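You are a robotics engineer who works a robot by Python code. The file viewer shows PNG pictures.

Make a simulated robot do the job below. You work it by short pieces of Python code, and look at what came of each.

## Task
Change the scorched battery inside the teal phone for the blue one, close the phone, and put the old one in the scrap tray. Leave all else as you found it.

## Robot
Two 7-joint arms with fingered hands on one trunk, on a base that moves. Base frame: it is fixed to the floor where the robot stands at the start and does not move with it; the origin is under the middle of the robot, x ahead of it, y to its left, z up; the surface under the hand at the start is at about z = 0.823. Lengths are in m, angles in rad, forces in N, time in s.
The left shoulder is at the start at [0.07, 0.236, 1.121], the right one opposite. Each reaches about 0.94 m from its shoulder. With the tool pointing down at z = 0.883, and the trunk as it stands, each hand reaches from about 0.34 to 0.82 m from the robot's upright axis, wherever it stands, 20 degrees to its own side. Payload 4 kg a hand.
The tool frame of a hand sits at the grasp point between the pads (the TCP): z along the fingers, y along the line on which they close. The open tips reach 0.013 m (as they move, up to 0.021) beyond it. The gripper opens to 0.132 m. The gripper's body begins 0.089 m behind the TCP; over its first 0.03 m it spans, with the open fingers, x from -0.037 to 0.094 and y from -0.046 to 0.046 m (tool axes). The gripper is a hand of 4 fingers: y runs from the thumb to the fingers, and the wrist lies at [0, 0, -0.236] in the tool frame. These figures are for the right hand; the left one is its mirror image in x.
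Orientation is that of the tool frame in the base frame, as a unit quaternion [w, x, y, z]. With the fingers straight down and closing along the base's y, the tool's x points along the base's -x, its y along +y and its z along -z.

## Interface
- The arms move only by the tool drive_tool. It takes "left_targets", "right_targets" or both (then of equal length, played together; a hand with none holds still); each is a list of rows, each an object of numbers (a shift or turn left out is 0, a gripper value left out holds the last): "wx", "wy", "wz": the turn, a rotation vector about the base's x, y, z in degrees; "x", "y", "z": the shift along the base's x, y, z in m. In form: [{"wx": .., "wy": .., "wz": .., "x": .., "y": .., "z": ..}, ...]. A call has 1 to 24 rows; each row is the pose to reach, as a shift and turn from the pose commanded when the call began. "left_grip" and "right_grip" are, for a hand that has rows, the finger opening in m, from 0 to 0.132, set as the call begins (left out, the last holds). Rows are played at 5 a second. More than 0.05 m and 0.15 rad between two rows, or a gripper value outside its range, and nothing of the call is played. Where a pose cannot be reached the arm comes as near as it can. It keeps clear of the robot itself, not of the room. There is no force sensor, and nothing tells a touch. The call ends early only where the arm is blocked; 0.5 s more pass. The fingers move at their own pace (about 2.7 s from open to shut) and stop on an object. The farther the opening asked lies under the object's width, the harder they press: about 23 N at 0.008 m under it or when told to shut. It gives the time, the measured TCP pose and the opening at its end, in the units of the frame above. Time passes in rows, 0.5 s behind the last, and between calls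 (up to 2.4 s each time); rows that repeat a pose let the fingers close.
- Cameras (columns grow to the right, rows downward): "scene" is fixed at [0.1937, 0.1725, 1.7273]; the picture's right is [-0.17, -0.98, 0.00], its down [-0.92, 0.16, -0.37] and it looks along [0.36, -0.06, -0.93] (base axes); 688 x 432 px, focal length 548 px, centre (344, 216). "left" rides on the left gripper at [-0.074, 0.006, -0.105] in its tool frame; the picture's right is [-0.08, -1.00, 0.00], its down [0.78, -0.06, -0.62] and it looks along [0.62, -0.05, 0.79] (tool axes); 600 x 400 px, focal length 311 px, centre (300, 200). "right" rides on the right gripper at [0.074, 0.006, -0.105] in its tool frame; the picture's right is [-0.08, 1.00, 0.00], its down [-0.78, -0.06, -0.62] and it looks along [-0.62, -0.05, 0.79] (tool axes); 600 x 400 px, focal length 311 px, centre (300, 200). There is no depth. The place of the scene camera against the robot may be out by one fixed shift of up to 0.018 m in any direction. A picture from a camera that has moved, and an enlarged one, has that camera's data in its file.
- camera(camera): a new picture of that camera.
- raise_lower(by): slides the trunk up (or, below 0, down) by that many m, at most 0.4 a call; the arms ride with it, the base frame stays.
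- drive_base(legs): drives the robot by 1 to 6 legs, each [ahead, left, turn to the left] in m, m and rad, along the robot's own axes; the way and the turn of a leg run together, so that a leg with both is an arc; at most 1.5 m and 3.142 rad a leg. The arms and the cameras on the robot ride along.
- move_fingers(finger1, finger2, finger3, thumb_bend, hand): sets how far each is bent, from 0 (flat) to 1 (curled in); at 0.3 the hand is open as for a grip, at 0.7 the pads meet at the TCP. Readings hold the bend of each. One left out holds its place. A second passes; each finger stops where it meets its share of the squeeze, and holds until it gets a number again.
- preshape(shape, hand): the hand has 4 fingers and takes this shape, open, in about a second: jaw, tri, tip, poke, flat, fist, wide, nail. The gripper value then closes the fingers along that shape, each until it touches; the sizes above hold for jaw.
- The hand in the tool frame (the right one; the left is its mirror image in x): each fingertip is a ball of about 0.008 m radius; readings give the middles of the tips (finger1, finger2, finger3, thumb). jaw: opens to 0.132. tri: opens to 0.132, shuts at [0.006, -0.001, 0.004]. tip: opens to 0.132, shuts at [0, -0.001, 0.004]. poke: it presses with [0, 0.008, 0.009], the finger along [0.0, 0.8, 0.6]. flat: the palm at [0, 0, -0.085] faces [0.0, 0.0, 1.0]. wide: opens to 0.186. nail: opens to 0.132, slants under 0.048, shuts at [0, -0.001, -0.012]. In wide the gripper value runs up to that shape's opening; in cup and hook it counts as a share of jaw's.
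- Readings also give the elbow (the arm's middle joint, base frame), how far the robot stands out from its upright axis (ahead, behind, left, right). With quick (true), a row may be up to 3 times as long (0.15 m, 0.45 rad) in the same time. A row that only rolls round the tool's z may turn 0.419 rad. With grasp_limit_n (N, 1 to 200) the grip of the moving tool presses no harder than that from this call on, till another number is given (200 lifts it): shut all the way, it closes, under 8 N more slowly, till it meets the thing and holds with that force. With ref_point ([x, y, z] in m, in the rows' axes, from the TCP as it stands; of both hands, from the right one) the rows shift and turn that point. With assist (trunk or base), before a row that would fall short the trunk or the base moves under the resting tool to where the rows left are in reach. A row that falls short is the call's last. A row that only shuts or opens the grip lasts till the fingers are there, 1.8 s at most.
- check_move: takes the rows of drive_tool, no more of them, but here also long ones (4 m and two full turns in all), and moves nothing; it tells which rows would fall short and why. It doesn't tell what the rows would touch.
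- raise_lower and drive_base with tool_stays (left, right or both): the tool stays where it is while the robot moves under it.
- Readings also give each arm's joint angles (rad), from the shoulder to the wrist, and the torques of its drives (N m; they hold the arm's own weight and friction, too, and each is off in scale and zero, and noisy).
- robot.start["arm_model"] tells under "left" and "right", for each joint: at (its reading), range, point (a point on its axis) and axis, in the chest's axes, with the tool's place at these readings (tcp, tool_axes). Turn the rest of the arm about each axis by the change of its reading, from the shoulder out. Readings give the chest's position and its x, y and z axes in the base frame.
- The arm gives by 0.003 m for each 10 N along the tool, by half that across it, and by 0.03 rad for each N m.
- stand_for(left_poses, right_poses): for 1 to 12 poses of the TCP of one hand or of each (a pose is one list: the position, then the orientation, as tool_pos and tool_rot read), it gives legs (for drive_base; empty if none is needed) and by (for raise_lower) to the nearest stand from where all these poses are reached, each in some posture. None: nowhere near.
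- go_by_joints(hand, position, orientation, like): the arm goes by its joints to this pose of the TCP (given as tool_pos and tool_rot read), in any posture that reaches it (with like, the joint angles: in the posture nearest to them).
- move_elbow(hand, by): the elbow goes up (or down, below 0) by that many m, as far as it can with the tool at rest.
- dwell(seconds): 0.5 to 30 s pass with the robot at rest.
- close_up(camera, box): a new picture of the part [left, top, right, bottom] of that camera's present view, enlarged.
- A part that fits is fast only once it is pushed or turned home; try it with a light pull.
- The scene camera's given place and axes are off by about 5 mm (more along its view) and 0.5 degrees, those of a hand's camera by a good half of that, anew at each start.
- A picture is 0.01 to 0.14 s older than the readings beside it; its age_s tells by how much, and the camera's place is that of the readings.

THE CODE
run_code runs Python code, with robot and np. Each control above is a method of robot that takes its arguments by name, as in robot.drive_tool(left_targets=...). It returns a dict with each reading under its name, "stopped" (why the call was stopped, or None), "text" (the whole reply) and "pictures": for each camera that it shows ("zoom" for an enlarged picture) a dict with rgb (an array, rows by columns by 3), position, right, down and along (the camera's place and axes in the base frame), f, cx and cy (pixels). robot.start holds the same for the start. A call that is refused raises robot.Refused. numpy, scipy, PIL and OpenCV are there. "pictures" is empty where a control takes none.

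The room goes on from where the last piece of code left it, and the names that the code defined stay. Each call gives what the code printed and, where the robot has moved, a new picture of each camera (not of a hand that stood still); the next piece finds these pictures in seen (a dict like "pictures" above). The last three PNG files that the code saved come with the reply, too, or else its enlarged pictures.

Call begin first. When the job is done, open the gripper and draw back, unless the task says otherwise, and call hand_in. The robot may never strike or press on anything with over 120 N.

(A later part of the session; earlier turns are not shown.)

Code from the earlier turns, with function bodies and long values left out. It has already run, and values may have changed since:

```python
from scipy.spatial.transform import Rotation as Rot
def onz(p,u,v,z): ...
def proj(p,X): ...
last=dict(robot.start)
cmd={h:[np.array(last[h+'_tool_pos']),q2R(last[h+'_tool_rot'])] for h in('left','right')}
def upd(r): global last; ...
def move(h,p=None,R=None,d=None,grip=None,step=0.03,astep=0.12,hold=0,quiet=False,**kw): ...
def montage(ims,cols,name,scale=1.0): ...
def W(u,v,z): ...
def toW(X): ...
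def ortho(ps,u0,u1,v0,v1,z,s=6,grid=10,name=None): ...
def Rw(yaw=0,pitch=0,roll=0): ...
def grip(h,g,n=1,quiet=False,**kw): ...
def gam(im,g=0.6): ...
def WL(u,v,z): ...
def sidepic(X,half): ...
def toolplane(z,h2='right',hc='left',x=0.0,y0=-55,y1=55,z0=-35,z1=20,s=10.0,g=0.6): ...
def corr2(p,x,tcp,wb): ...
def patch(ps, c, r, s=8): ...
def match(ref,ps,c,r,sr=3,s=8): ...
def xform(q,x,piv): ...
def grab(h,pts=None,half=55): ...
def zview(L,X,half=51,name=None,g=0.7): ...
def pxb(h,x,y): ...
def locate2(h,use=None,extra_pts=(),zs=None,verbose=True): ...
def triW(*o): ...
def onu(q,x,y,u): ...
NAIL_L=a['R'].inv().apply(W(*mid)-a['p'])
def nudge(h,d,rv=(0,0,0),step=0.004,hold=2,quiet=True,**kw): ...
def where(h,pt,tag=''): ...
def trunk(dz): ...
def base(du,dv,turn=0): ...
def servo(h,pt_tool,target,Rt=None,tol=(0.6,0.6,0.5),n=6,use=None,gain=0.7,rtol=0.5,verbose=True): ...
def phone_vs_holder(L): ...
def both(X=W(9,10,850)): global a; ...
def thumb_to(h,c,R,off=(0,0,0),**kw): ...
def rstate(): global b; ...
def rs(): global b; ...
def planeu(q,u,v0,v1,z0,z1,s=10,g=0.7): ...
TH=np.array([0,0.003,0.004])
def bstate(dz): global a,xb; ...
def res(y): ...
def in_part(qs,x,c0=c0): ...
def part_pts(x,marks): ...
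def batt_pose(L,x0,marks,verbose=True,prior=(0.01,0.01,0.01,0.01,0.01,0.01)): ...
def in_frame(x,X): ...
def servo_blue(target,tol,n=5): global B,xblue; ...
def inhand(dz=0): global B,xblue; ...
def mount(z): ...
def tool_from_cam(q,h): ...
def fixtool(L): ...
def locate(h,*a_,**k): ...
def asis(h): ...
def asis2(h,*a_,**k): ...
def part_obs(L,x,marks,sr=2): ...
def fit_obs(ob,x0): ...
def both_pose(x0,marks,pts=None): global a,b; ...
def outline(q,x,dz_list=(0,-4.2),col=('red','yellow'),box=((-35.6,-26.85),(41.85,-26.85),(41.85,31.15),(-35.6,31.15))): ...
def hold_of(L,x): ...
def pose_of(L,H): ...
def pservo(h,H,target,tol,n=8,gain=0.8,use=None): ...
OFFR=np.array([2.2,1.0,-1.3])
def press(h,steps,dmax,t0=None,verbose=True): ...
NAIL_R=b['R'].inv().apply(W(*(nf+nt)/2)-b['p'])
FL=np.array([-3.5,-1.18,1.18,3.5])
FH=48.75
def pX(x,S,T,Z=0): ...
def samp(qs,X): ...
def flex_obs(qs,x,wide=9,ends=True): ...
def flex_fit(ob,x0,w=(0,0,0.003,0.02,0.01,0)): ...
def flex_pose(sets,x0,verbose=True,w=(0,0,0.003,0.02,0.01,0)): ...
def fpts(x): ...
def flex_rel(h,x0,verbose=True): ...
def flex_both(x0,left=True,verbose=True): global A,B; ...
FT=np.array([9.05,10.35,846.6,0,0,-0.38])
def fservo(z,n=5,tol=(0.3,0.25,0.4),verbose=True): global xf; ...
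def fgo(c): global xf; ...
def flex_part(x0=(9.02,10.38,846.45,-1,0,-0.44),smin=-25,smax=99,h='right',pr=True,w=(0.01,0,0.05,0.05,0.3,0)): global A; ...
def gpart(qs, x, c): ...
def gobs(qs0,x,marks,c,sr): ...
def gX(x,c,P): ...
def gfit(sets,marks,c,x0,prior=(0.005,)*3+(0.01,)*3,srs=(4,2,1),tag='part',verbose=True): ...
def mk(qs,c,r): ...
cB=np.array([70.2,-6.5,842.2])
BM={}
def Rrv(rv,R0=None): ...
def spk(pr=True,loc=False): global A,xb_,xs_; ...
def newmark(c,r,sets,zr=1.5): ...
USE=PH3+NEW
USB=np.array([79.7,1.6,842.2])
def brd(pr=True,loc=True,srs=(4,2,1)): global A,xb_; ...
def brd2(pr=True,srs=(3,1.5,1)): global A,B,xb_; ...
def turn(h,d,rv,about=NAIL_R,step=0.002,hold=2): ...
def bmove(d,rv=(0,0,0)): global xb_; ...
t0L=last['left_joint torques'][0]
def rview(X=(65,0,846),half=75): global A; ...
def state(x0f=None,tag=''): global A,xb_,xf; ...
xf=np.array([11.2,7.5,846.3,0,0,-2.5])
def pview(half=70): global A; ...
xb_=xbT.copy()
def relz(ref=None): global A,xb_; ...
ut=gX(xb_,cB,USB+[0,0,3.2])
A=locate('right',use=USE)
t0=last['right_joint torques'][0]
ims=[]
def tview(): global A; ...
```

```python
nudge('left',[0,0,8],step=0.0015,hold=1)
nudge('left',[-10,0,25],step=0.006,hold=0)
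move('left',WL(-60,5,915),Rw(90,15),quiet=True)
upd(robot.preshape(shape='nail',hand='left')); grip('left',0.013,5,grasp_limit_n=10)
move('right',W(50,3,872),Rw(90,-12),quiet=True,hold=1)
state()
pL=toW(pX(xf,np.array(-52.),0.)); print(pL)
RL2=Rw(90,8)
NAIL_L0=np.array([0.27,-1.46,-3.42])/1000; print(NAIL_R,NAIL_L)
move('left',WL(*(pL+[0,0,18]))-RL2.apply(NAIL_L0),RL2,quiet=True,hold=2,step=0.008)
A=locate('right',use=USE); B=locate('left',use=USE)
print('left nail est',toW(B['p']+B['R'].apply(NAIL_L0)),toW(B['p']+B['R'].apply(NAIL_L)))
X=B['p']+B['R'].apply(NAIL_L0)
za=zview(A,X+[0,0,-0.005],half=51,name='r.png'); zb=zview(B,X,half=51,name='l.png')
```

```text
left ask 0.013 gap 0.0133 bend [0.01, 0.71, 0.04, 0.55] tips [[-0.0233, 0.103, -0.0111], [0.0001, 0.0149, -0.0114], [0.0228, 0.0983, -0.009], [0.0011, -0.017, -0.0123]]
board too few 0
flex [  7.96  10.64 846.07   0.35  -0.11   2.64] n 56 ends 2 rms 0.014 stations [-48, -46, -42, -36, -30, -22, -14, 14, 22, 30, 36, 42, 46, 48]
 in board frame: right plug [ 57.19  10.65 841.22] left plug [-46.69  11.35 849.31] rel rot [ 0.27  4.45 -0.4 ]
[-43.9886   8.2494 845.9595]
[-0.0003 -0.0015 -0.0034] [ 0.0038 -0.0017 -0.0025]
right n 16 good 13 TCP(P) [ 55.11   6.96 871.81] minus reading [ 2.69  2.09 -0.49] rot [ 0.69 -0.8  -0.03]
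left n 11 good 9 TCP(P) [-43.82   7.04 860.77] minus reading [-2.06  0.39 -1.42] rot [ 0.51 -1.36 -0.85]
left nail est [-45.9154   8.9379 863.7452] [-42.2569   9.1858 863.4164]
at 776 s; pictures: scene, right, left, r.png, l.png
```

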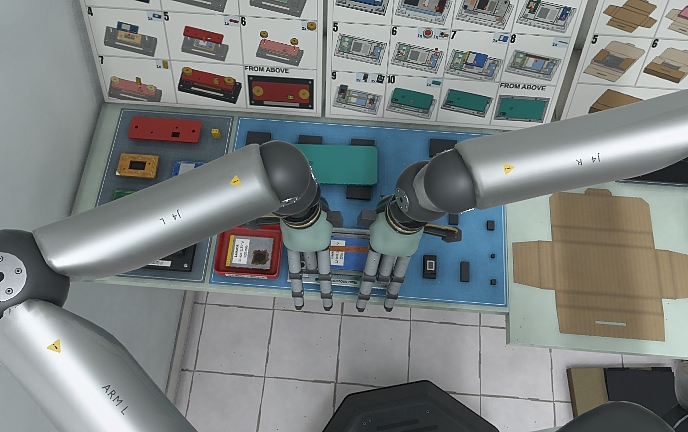

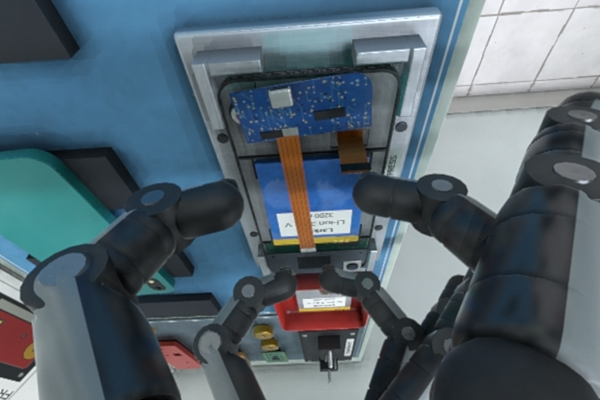

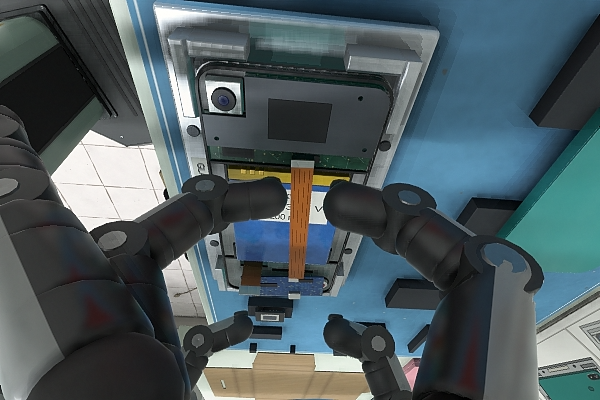

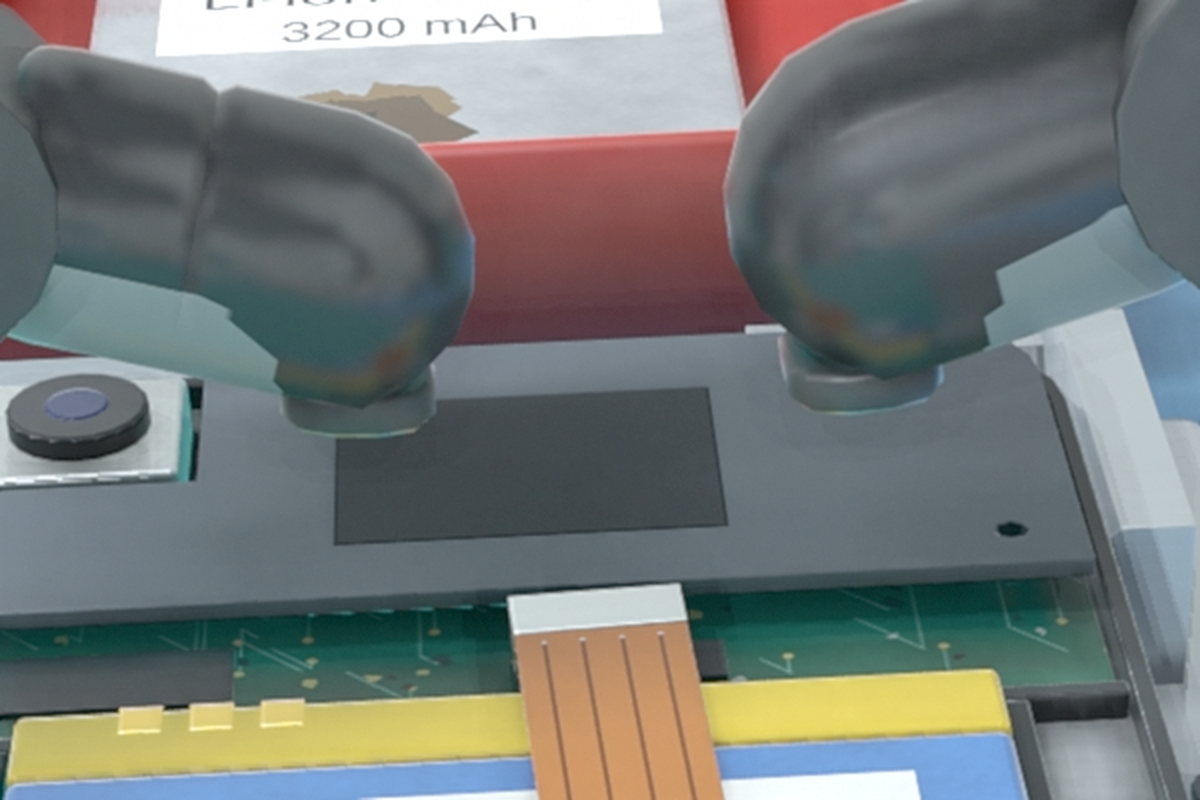

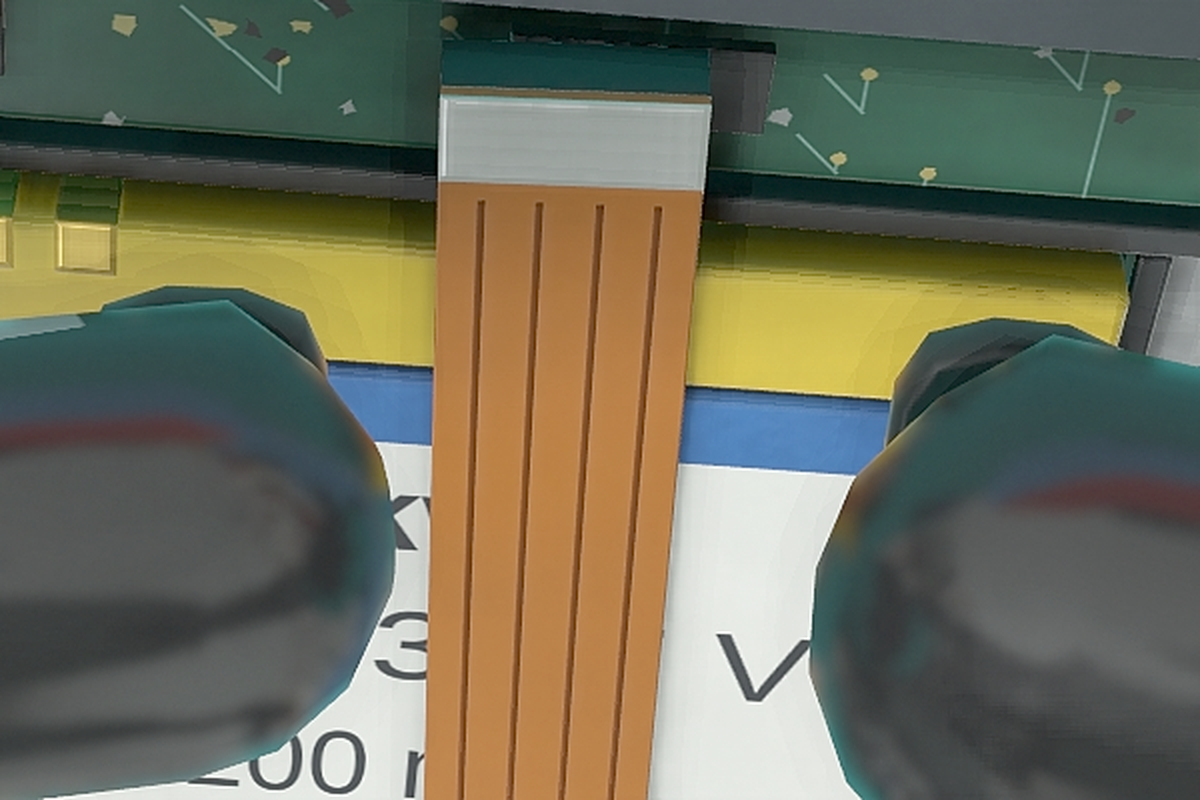

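```python
def board_from_flex(xf):
    Rf=Rot.from_rotvec(np.radians(xf[3:])); Rb=Rf*Rot.from_rotvec(np.radians([0,4.4,-3.09])).inv()
    P=toW(pX(xf,np.array(52.2),0.)); return np.r_[P-Rb.apply(np.array([60.43,3.23,841.35])-cB)-cB,Rb.as_rotvec(degrees=True)]
xb_=board_from_flex(xf); state()
n1=triW((za,*pxb('right',436,392)),(zb,*pxb('left',328,385)))
n2=triW((za,*pxb('right',784,362)),(zb,*pxb('left',887,440)))
mid=(n1+n2)/2; print(mid, B['R'].inv().apply(W(*mid)-B['p'])*1000)
```

```text
board [ 0.69 10.72  5.01  0.16 -1.05  5.71] n 18 good 18 med 0.012
flex [  7.81  10.65 845.94   0.48  -0.15   2.62] n 56 ends 2 rms 0.014 stations [-48, -46, -42, -36, -30, -22, -14, 14, 22, 30, 36, 42, 46, 48]
 in board frame: right plug [ 60.18   3.37 841.25] left plug [-43.86   8.99 842.86] rel rot [ 0.33  0.88 -3.1 ]
[-43.29  -0.66 861.4 ] [array([ 0.1, -0. ]), array([0.1, 0. ])]
[-43.27  19.42 862.35] [array([ 0.1, -0. ]), array([0.2, 0. ])]
[-43.2811   9.3844 861.8747] [ 2.5524 -1.9162 -1.1352]
at 776 s; pictures: 6192_zoom.png, 6193_zoom.png, 6194_zoom.png
```

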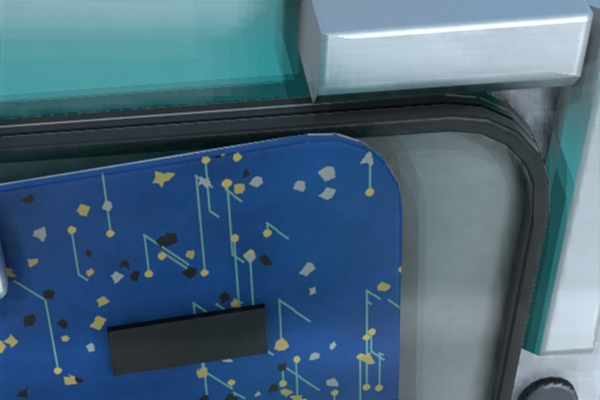

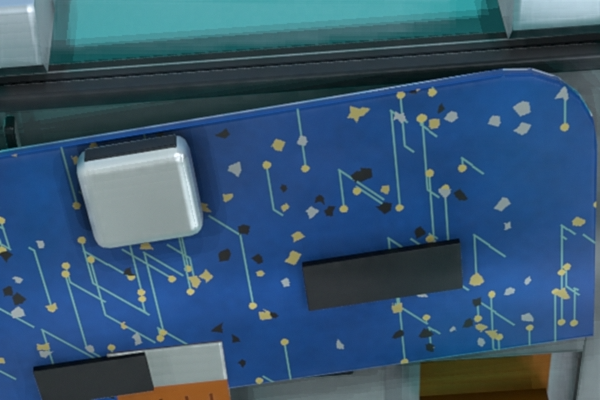

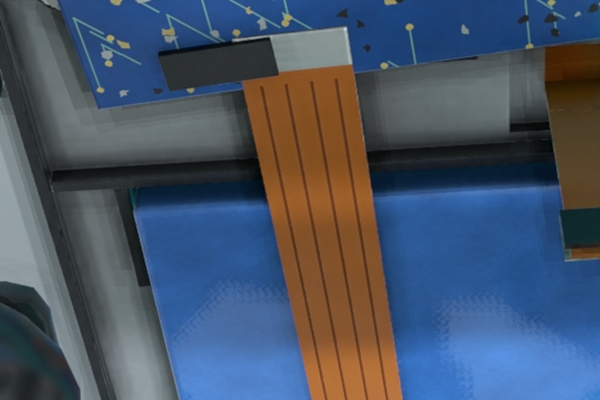

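```python
NAIL_L=np.array([2.9,-1.85,-1.6])/1000
def relpose(sets,tag=''):
    global xf,xb_
    xb_=gfit(sets,BM,cB,xb_,verbose=False,srs=(4,2,1)); g=gfit.good
    xf=flex_pose(sets,xf,verbose=False)
    Rb=Rot.from_rotvec(np.radians(xb_[3:])); inb=lambda P:Rb.inv().apply(P-cB-xb_[:3])+cB
    print(tag,'board',np.round(xb_,2),g,'flex',np.round(xf,2),'| R plug',np.round(inb(toW(pX(xf,np.array(52.2),0.))),2),'rel',np.round((Rb.inv()*Rot.from_rotvec(np.radians(xf[3:]))).as_rotvec(degrees=True),2))
def lookR(tag=''):
    global A
    A=locate('right',use=USE,extra_pts=[W(*gX(xb_,cB,l['c'])) for l in BM.values()]+fpts(xf),verbose=False); relpose([A['qs']],tag)
nudge('left',[-8,0,8],step=0.005)
grip('right',0.013,4,grasp_limit_n=5)
Rt=Rrv([0,0.3,5.9])
tg=gX(xb_,cB,USB+[-0.5,0.3,1.5]); print(tg)
move('right',W(*(tg+[-2.7,-1.5,12]))-Rt.apply(NAIL_R),Rt,quiet=True,hold=2,step=0.008)
lookR('above')
A=servo('right',NAIL_R,tg+[0,0,2.5],None,tol=(0.7,0.7,0.8),n=3,use=USE); lookR('near')
A=servo('right',NAIL_R,tg,None,tol=(0.8,0.7,0.35),n=3,use=USE); lookR('at')
zview(A,W(*gX(xb_,cB,[70,2,842.2])),half=60,name='r.png');
```

```text
right ask 0.013 gap 0.0135 bend [0.02, 0.72, 0.03, 0.55] tips [[0.0232, 0.1021, -0.0115], [0.0, 0.0135, -0.0111], [-0.0233, 0.0986, -0.0091], [0.0001, -0.0165, -0.0121]]
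[ 78.9809  13.4636 848.888 ]
above board [ 0.86 10.97  4.63  0.78 -1.    5.69] 6 flex [  8.1   10.64 846.12   0.54  -0.07   2.71] | R plug [ 60.28   3.17 841.63] rel [-0.22  0.92 -2.99]
 servo [ 82.14  18.01 860.09] rot err [0. 0. 0.] cmd [ 76.7  10.5 857.5]
 servo [ 79.69  14.44 852.35] rot err [0. 0. 0.] cmd [ 74.4   6.9 849.7]
 servo [ 80.01  13.26 851.55] rot err [0. 0. 0.] cmd [ 73.9   6.2 849. ]
 servo [ 78.2   12.64 851.53] rot err [0. 0. 0.] cmd [ 73.2   6.2 849. ]
near board [ 0.7  10.82  4.49  0.53 -1.07  5.41] 2 flex [  8.06  10.62 846.05   0.46   0.     2.66] | R plug [ 60.37   3.19 841.68] rel [-0.04  1.06 -2.76]
 servo [ 78.18  12.63 851.5 ] rot err [0. 0. 0.] cmd [ 73.2   6.2 849. ]
 servo [ 78.49  13.29 849.33] rot err [0. 0. 0.] cmd [ 73.8   6.8 847.2]
 servo [ 78.37  13.3  849.25] rot err [0. 0. 0.] cmd [ 74.1   6.8 846.8]
 servo [ 78.73  12.23 848.51] rot err [0. 0. 0.] cmd [ 74.5   6.8 846.6]
at board [ 0.66 10.84  4.51  0.54 -1.06  5.43] 2 flex [  8.01  10.63 846.08   0.37  -0.05   2.67] | R plug [ 60.36   3.19 841.73] rel [-0.15  1.01 -2.76]
at 784 s; pictures: scene, right, left, r.png
```

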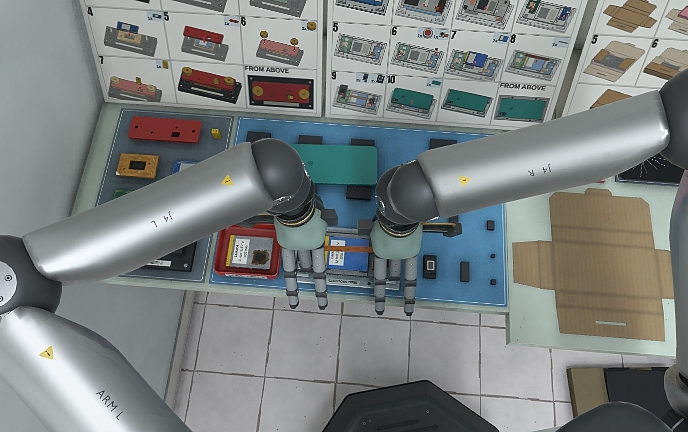

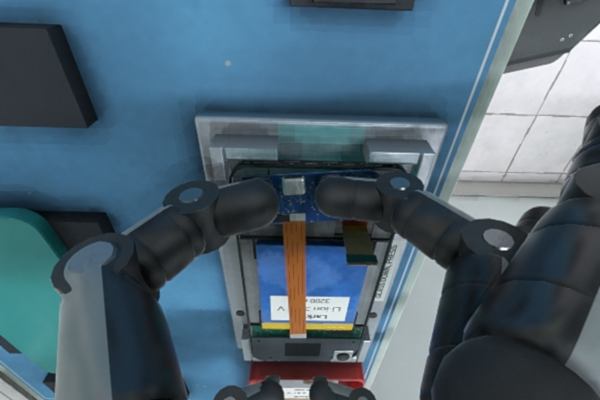

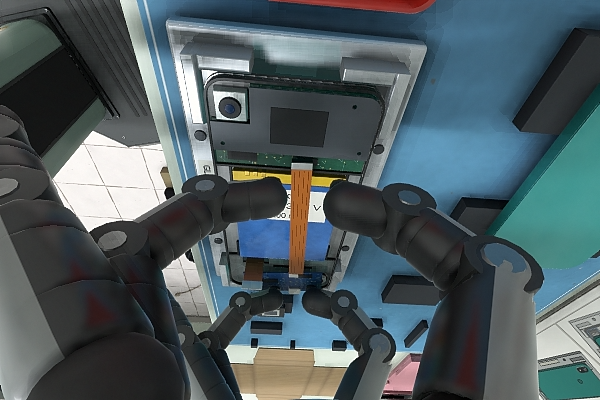

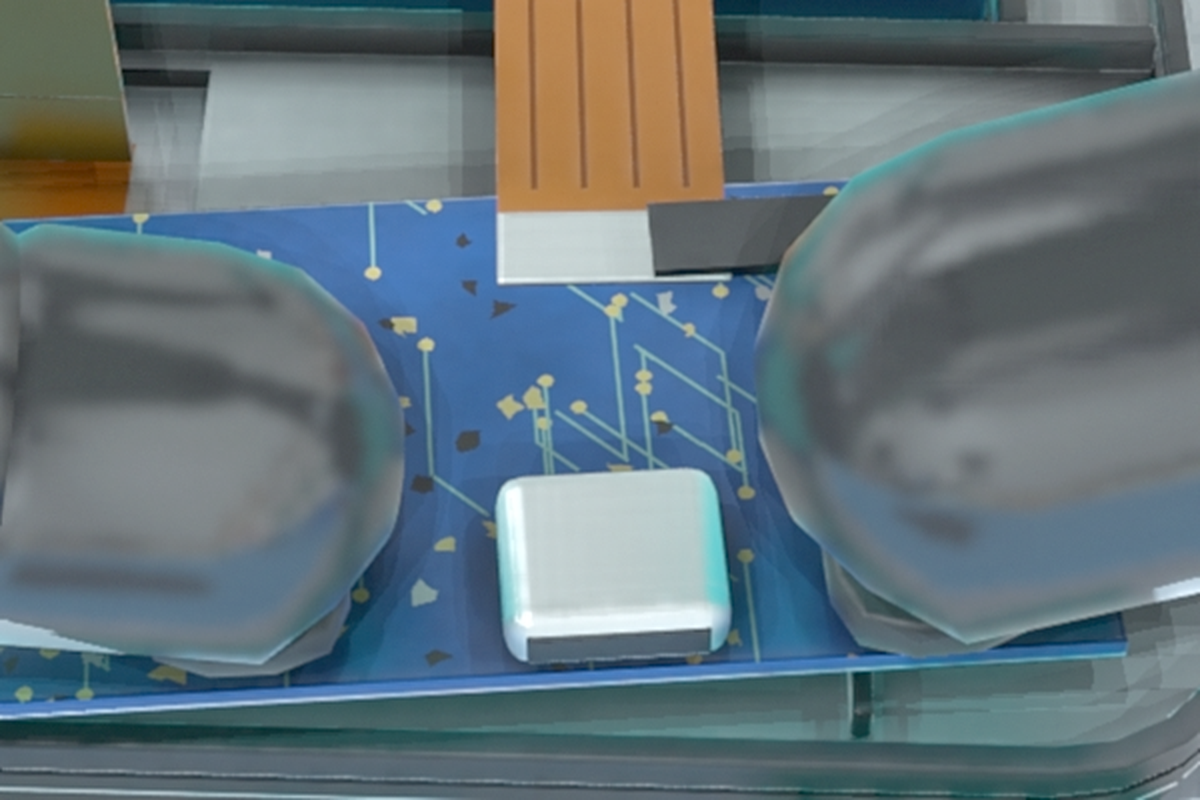

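```python
def look2(tag=''):
    global A,B
    pts=[W(*gX(xb_,cB,l['c'])) for l in BM.values()]+fpts(xf)
    A=locate('right',use=USE,extra_pts=pts,verbose=False); B=locate('left',use=USE,extra_pts=pts,verbose=False); relpose([A['qs'],B['qs']],tag)
    print('    nail',np.round(toW(A['p']+A['R'].apply(NAIL_R)),2),'tq',last['right_joint torques'][0],A['good'],B['good'])
def rpic(half=60): return gam(zview(A,W(*gX(xb_,cB,[68,2,842.2])),half=half)['rgb'],0.7)[::-1,::-1]
look2('start'); ims=[rpic()]
nudge('right',[0,0.6,-1.0],step=0.0005,hold=2); look2('touch'); ims.append(rpic())
nudge('right',[0,0,3.5],step=0.001,hold=3); look2('free'); ims.append(rpic())
robot.dwell(seconds=4); look2('free later'); ims.append(rpic())
montage(ims,2,'m.png')
```

```text
start board [ 1.7  10.46  5.74  0.62 -1.72  5.73] 5 flex [  9.02  10.46 849.07  -6.2   -3.08   2.3 ] | R plug [ 60.44   3.32 846.22] rel [-6.94 -1.04 -3.31]
    nail [ 78.71  12.23 848.51] tq 19.65 13 8
touch board [ 1.59 10.4   5.9   0.12 -4.67  5.4 ] 6 flex [  8.98  10.58 844.58  -0.02   2.97   2.6 ] | R plug [ 59.89   3.52 836.81] rel [ 0.11  7.63 -2.8 ]
    nail [ 78.69  13.62 848.03] tq 19.65 12 8
free board [ 1.68 10.49  5.76  0.58 -1.71  5.66] 4 flex [  9.06  10.5  847.32   0.36  -0.83   2.52] | R plug [ 60.45   3.31 842.53] rel [-0.23  0.88 -3.14]
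    nail [ 77.84  13.57 850.87] tq 20.13 13 8
free later board [ 1.76 10.61  5.74  0.77 -1.51  6.23] 7 flex [  9.05  10.49 847.32   0.64  -0.82   2.51] | R plug [ 60.44   3.28 842.49] rel [-0.14  0.67 -3.73]
    nail [ 77.76  13.64 850.88] tq 20.13 13 8
at 791 s; pictures: scene, m.png
```

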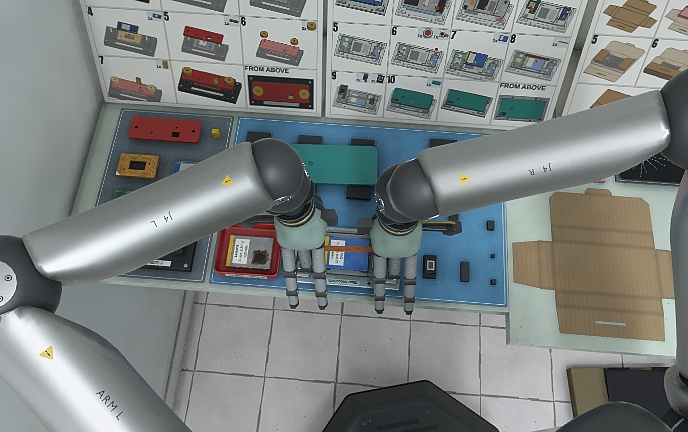

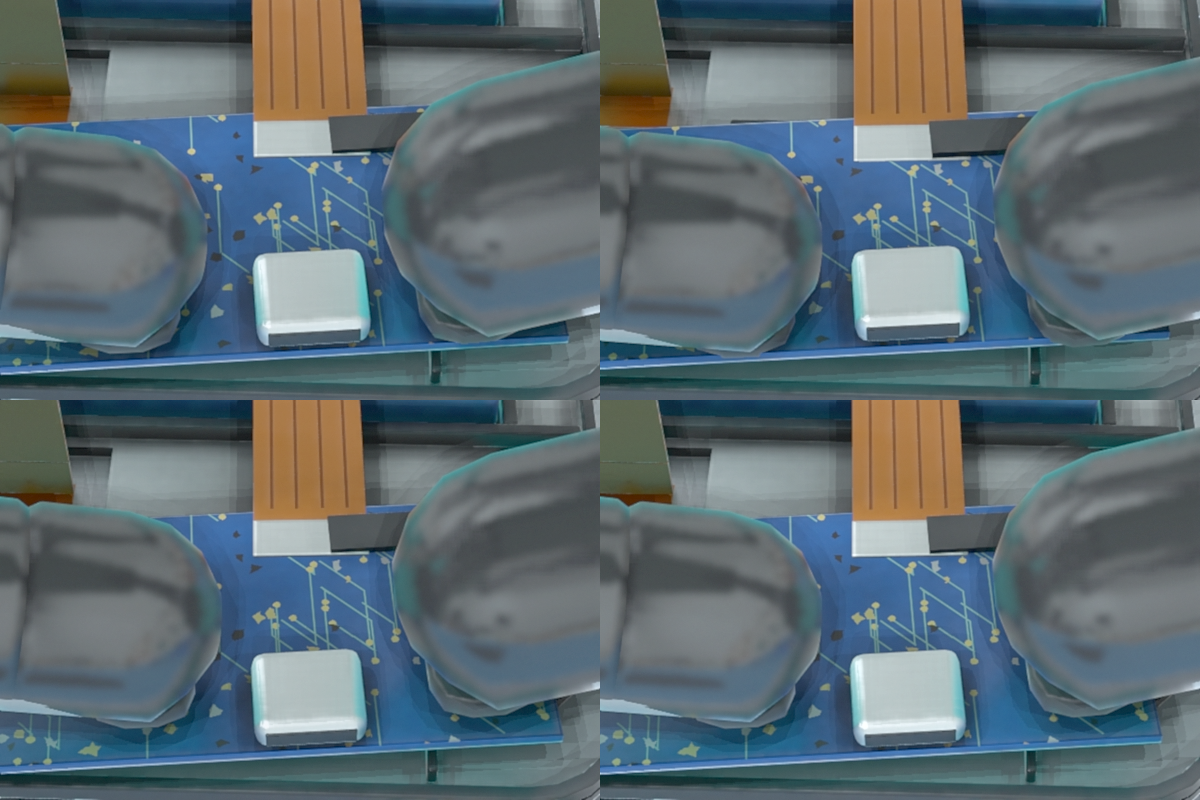

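```python
lookR('now')
A=servo('right',NAIL_R,[78.7,13.3,848.7],None,tol=(0.9,0.8,0.4),n=3,use=USE)
grip('right',0.0,7,grasp_limit_n=6)
turn('right',[3.3,-8.6,0.6],(0,0,-4.4),step=0.0012)
xf=np.array([11,6.2,846.4,0,0,-1.7]); xf=flex_pose([locate('right',use=USE,extra_pts=fpts(xf))['qs']],xf)
grip('right',0.016,5,grasp_limit_n=5)
nudge('right',[0,0,8],step=0.002)
nudge('right',[-24,0,14],step=0.006)
xb_=board_from_flex(xf); state()
ortho(A['qs'],-60,95,-42,42,846.3,s=7,name='o.png');
```

```text
now board [ 1.6  10.82  5.7  -0.27 -2.86  6.53] 3 flex [  7.91  10.59 845.96   0.59   0.02   2.63] | R plug [ 59.43   3.47 840.86] rel [ 0.92  2.84 -3.91]
 servo [ 77.76  13.64 850.89] rot err [0. 0. 0.] cmd [ 74.5   7.4 849.1]
 servo [ 77.88  13.56 849.6 ] rot err [0. 0. 0.] cmd [ 75.2   7.4 847.6]
 servo [ 79.04  13.5  849.6 ] rot err [0. 0. 0.] cmd [ 75.8   7.4 846.9]
 servo [ 79.42  12.57 848.82] rot err [0. 0. 0.] cmd [ 75.8   7.4 846.3]
right ask 0.0 gap 0.0031 bend [0.2, 0.74, 0.15, 0.89] tips [[0.0227, 0.0839, 0.0011], [0.0003, 0.0093, -0.0108], [-0.0232, 0.0888, -0.0003], [-0.0006, -0.0123, -0.0131]]
right n 15 good 13 TCP(P) [ 84.5    2.48 846.49] minus reading [ 3.9   2.5  -0.61] rot [ 0.47 -0.66  0.28]
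flex [ 12.26   7.04 846.17  -0.08   0.8   -0.77] n 56 ends 2 rms 0.014 stations [-48, -46, -42, -36, -30, -22, -14, 14, 22, 30, 36, 42, 46, 48]
right ask 0.016 gap 0.0161 bend [0.01, 0.71, 0.03, 0.55] tips [[0.023, 0.1026, -0.0123], [-0.0001, 0.0156, -0.0106], [-0.0228, 0.101, -0.0112], [-0.0004, -0.0183, -0.0128]]
board [4.6  3.88 2.97 0.33 1.64 2.57] n 19 good 19 med 0.009
flex [ 13.07   7.09 847.63  -0.73   2.15  -0.5 ] n 56 ends 2 rms 0.02 stations [-48, -46, -42, -36, -30, -22, -14, 14, 22, 30, 36, 42, 46, 48]
 in board frame: right plug [ 61.04   3.16 842.39] left plug [-43.     8.79 843.3 ] rel rot [-1.    0.53 -3.09]
at 802 s; pictures: scene, right, o.png
```

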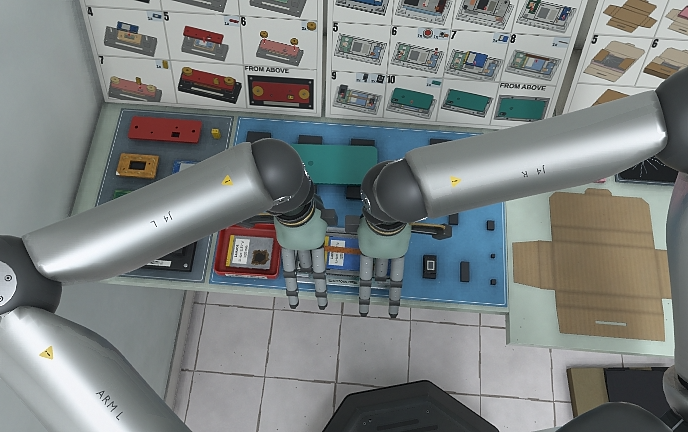

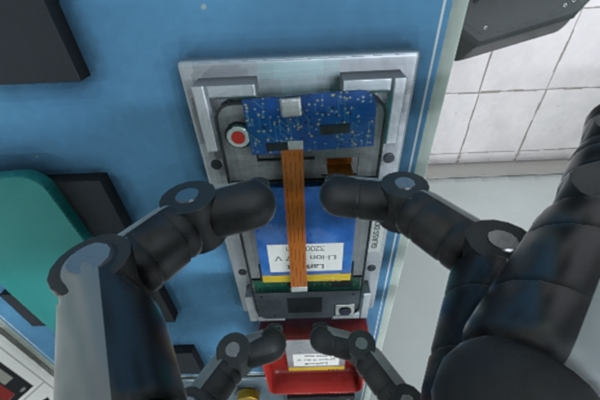

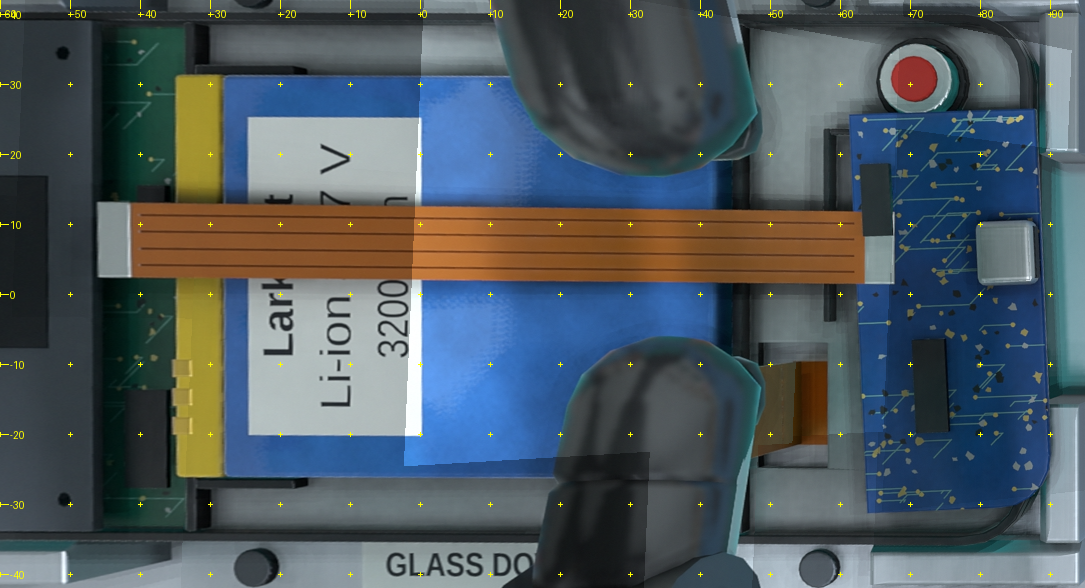

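```python
import inspect
from PIL import Image
for c in ['scene','left','right']:
    r=robot.camera(camera=c)
    Image.fromarray(r['pictures'][c]['rgb']).save(f'cur_{c}.png')
print(r['text'])
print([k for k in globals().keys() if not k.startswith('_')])
```

```text
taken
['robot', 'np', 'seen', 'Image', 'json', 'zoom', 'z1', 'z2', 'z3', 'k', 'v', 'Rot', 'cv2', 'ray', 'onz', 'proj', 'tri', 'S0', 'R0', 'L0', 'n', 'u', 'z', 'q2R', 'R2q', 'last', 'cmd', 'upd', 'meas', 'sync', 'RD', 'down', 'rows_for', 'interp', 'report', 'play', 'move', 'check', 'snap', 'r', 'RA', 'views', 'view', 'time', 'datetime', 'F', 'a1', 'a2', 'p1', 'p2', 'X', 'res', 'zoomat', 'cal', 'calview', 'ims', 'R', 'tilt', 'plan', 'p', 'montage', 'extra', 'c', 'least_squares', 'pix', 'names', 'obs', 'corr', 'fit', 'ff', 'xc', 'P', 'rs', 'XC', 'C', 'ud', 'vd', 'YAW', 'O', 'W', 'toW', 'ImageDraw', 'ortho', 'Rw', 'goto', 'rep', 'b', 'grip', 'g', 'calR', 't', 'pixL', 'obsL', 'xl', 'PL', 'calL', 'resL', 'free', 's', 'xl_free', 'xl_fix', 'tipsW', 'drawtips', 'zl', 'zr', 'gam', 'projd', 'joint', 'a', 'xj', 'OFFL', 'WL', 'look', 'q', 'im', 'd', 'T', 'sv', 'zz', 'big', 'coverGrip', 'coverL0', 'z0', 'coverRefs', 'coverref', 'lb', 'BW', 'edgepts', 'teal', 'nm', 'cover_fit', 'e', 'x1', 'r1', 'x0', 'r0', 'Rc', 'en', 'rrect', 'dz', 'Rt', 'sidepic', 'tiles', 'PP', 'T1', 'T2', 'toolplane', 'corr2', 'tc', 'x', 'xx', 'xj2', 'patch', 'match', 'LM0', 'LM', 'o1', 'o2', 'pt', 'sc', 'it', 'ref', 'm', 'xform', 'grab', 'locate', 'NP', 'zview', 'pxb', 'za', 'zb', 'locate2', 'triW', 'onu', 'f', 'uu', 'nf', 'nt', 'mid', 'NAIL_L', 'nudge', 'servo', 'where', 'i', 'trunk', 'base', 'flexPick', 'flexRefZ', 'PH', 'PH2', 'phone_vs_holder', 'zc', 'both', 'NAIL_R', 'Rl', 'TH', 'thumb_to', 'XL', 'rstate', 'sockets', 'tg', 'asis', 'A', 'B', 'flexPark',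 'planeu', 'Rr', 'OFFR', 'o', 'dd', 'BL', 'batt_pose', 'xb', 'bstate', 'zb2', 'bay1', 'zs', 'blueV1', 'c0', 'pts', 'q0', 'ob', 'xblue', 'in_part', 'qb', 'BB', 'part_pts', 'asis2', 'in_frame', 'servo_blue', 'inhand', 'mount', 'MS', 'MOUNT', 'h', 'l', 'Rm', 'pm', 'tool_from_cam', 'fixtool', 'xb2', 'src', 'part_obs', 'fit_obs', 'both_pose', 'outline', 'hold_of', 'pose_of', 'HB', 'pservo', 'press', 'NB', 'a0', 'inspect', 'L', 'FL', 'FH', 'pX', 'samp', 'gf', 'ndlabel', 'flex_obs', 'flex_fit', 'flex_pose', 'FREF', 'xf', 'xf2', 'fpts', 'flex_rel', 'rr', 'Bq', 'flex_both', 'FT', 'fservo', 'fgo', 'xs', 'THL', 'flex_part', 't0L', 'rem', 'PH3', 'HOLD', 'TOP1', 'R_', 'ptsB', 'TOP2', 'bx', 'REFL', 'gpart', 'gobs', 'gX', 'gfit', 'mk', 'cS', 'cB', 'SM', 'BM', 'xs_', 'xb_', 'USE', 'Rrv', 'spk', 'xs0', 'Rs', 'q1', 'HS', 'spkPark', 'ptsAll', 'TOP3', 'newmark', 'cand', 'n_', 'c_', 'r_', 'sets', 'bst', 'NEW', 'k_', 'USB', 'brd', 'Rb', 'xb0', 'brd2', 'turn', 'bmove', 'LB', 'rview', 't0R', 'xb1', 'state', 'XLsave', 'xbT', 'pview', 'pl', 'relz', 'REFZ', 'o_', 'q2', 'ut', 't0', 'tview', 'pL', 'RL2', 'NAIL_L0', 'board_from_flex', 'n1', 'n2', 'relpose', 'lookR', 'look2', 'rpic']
at 802 s; pictures: cur_scene.png, cur_left.png, cur_right.png
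```

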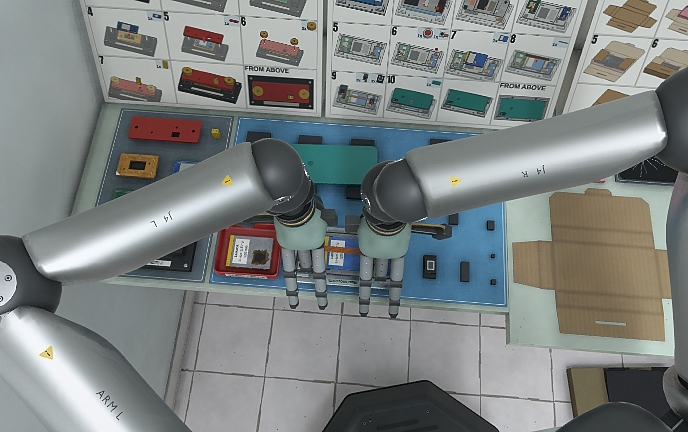

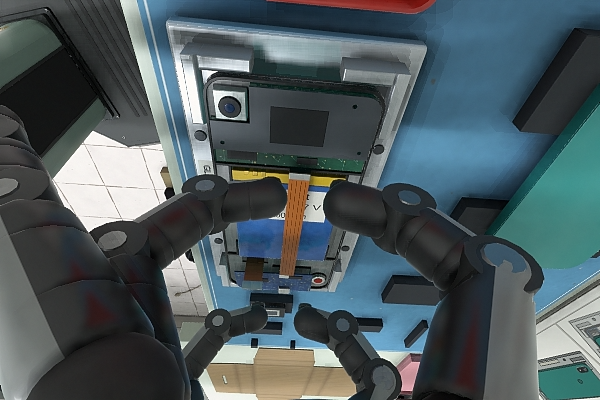

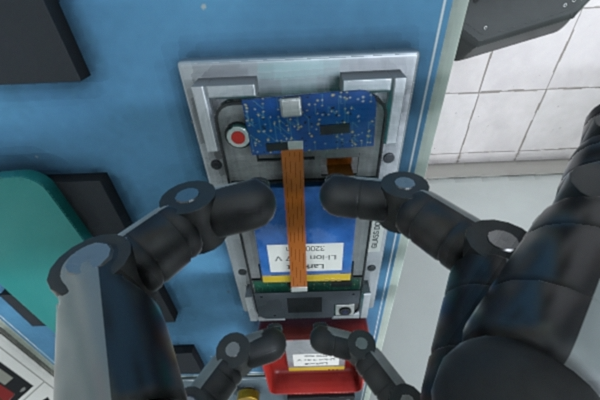

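```python
state()
q=zview(A,W(62,5,846),half=60,name='zR.png')
Lq=locate('left',use=USE,verbose=False)
q=zview(Lq,W(62,5,846),half=50,name='zL.png')
z=robot.close_up(camera='scene',box=[325,0,565,130])['pictures']['zoom']
Image.fromarray(z['rgb']).save('poster.png')
```

```text
board [4.63 3.75 2.96 0.36 1.67 2.52] n 19 good 19 med 0.009
flex [ 12.89   7.04 847.36  -1.06   2.31  -0.54] n 56 ends 2 rms 0.015 stations [-48, -46, -42, -36, -30, -22, -14, 14, 22, 30, 36, 42, 46, 48]
 in board frame: right plug [ 60.83   3.19 841.95] left plug [-43.22   8.81 843.09] rel rot [-1.36  0.66 -3.08]
at 802 s; pictures: zR.png, zL.png, poster.png
```

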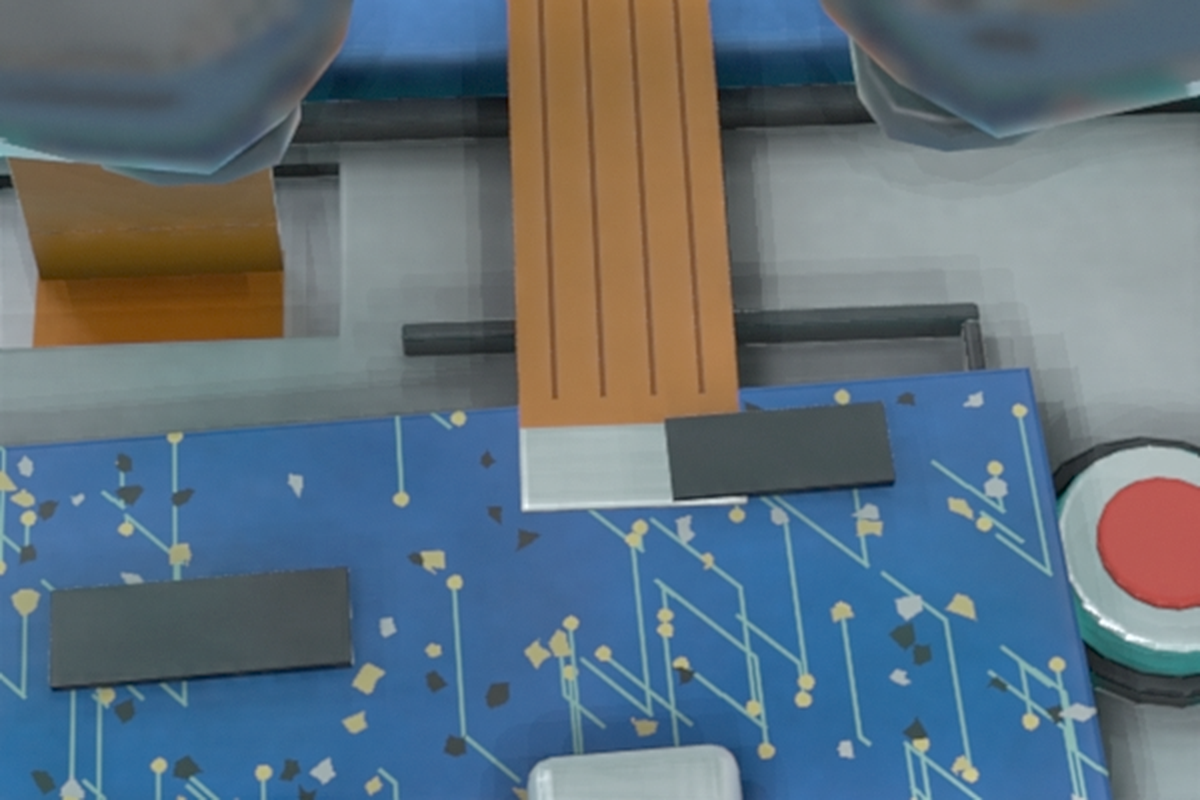

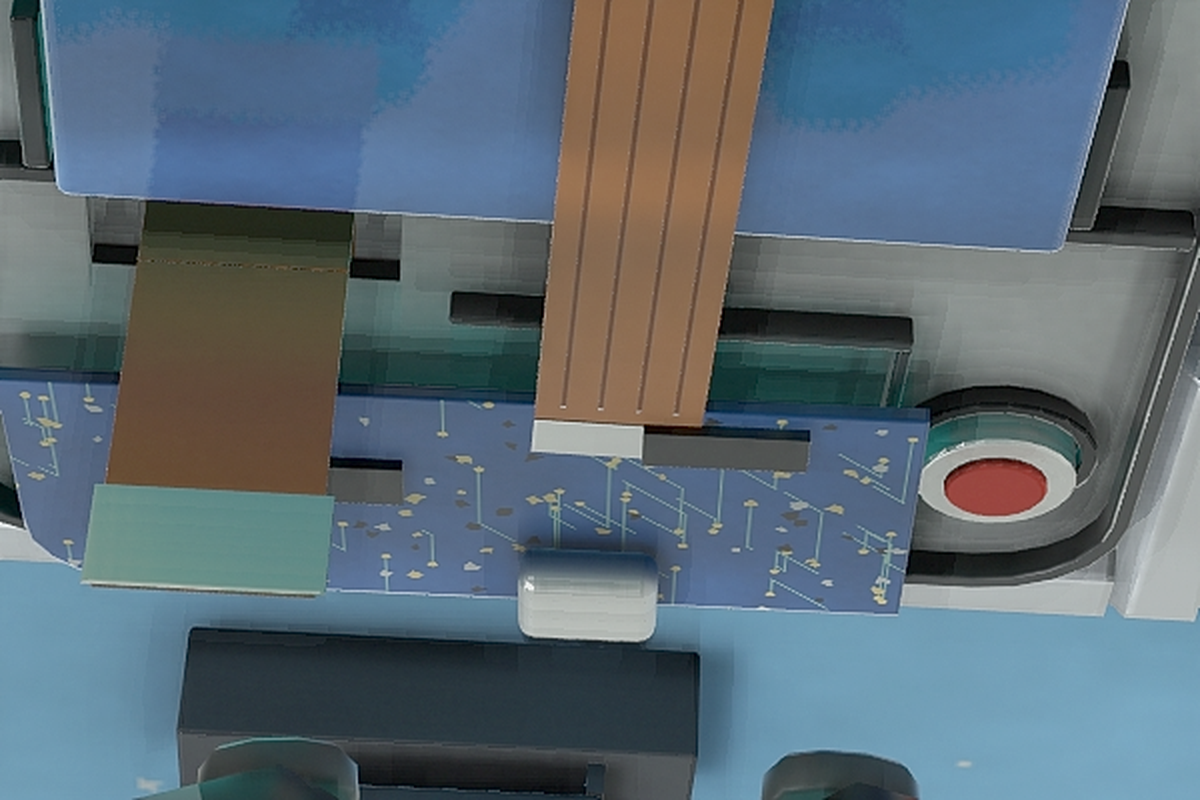

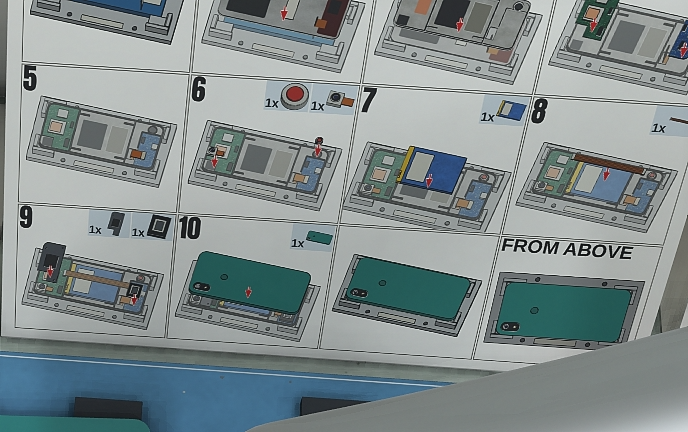

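```python
za=zview(A,W(56,0,842.5),half=51); zb=zview(Lq,W(56,0,842.5),half=51)
def crop(q,X,w=100,h=70,s=6,g=0.55):
    u,v=proj(q,X); u=int(u);v=int(v)
    im=Image.fromarray(gam(q['rgb'],g)).crop((u-w,v-h,u+w,v+h)).resize((2*w*s,2*h*s),Image.BICUBIC)
    return im,(u-w,v-h,s)
ia,oa=crop(za,W(56,-2,842.5)); ib,ob_=crop(zb,W(56,-2,842.5))
ia.save('a.png'); ib.save('b.png'); print(oa,ob_, toW(za['position']),toW(zb['position']),za['f'],zb['f'])
```

```text
(225, 128, 6) (182, 127, 6) [134.4609  -0.0539 975.1135] [-142.4244   -0.3181  963.3557] 1830.0 1830.0
at 802 s; pictures: a.png, b.png
```

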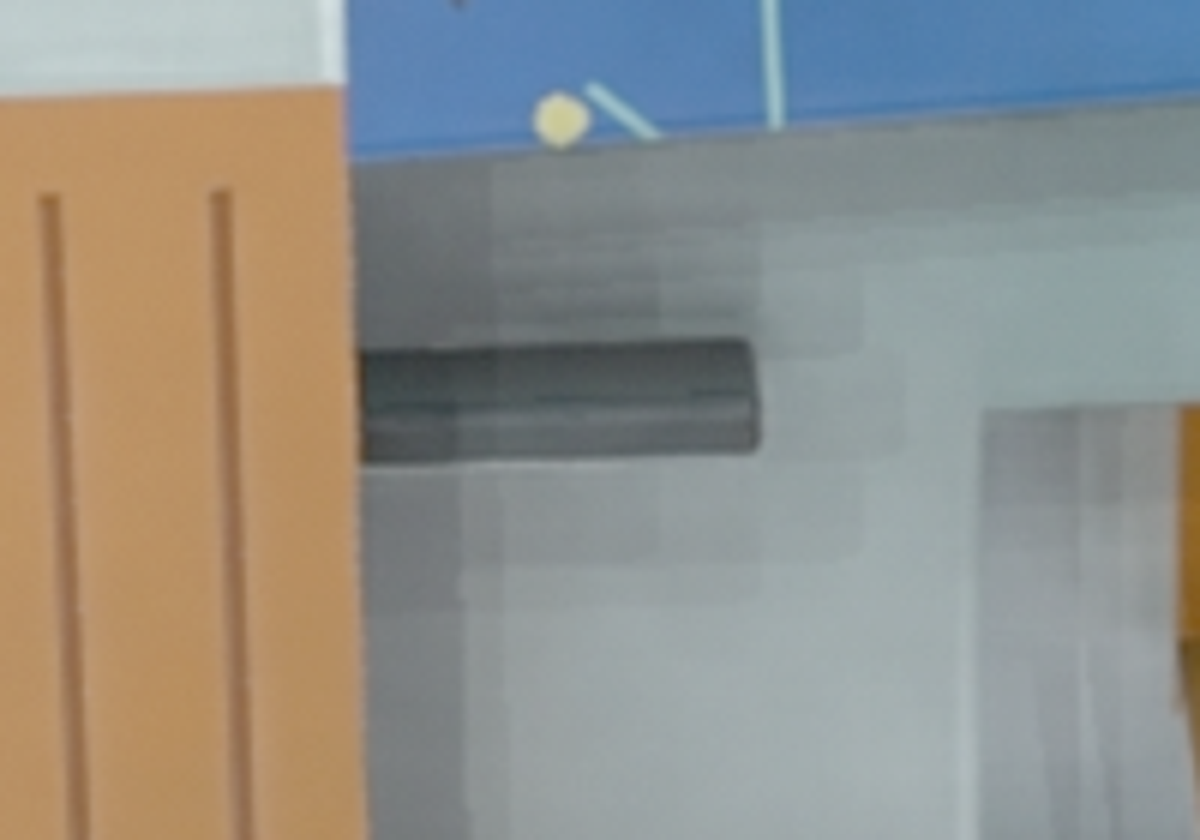

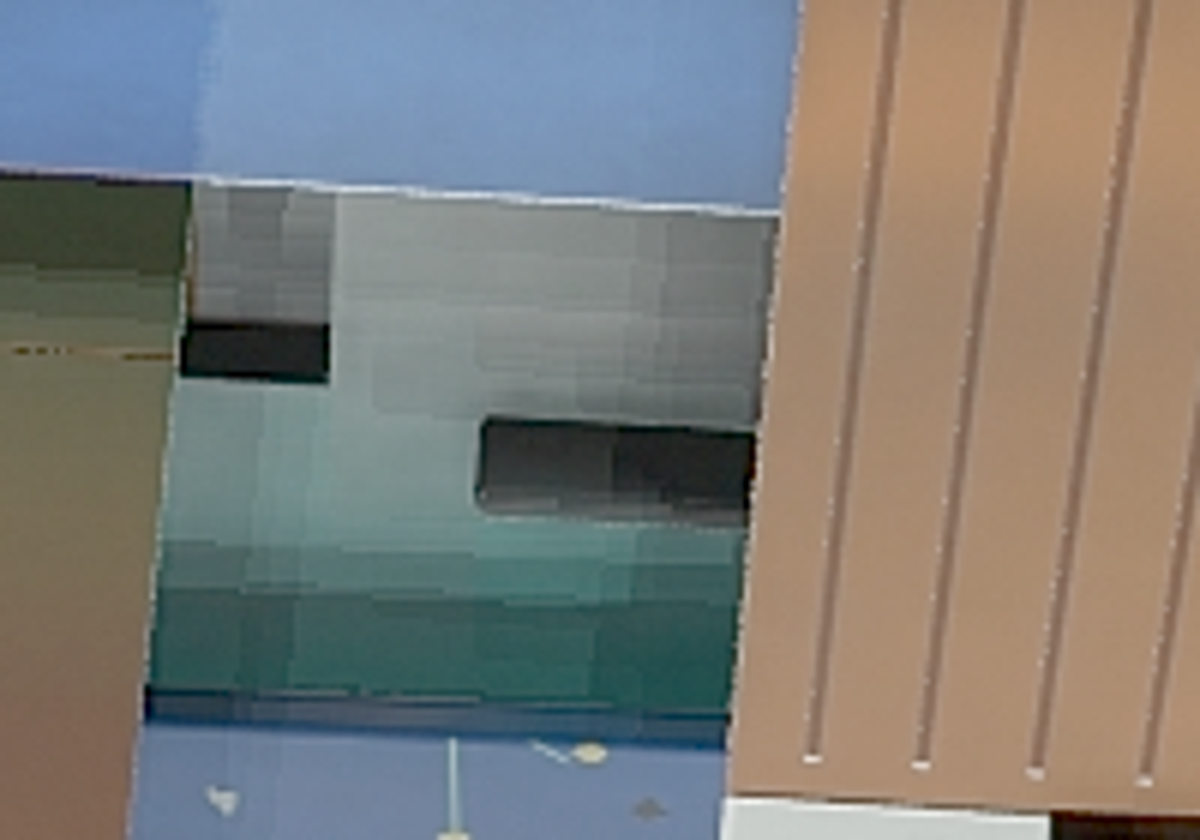

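```python
def px(o,x,y): return (o[0]+x/o[2],o[1]+y/o[2])
t1=triW((za,*px(oa,752,398)),(zb,*px(ob_,482,516)))
t2=triW((za,*px(oa,758,452)),(zb,*px(ob_,478,495)))
for z_ in (840.6,841,841.4):
    print(z_,'R base +u',np.round(toW(onz(za,*px(oa,750,340),z_/1000)),2),'L base -u',np.round(toW(onz(zb,*px(ob_,484,416),z_/1000)),2))
print('slot edge'); triW((za,*px(oa,980,408)),(zb,*px(ob_,329,382)))
print('board edge top'); triW((za,*px(oa,778,128)),(zb,*px(ob_,452,738)))
```

```text
[ 57.24  -4.2  844.03] [array([ 1.9, -0. ]), array([1.2, 0. ])]
[ 56.39  -4.28 844.05] [array([ 2., -0.]), array([1.4, 0. ])]
840.6 R base +u [ 56.16  -4.13 840.6 ] L base -u [ 59.    -4.51 840.6 ]
841 R base +u [ 56.39  -4.12 841.  ] L base -u [ 58.35  -4.49 841.  ]
841.4 R base +u [ 56.62  -4.11 841.4 ] L base -u [ 57.69  -4.48 841.4 ]
slot edge
[ 55.73  -7.48 841.97] [array([ 2.4, -0. ]), array([1.6, 0. ])]
board edge top
[ 62.58  -4.55 846.14] [array([ 2.2, -0. ]), array([1.4, 0. ])]
at 802 s; pictures: none, as the robot has not moved
```

```python
zb2=zview(Lq,W(-42,7.5,847),half=50)
ib,ob2=crop(zb2,W(-41,7.5,848),w=150,h=100,s=4,g=0.6); ib.save('b.png'); print(ob2)
for nm,S_,Z_ in [('top end',-54.4,0),('bot 3',-54.4,-3),('bot 2',-54.4,-2)]:
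    uv=proj(zb2,pX(xf,np.array(S_),0.,Z_)); print(nm,np.round((uv-ob2[:2])*4))
print(FL,FH,FT)
```

```text
(151, 116, 4)
top end [608. 436.]
bot 3 [607. 334.]
bot 2 [607. 367.]
[-3.5  -1.18  1.18  3.5 ] 48.75 [  9.05  10.35 846.6    0.     0.    -0.38]
at 802 s; pictures: b.png
```

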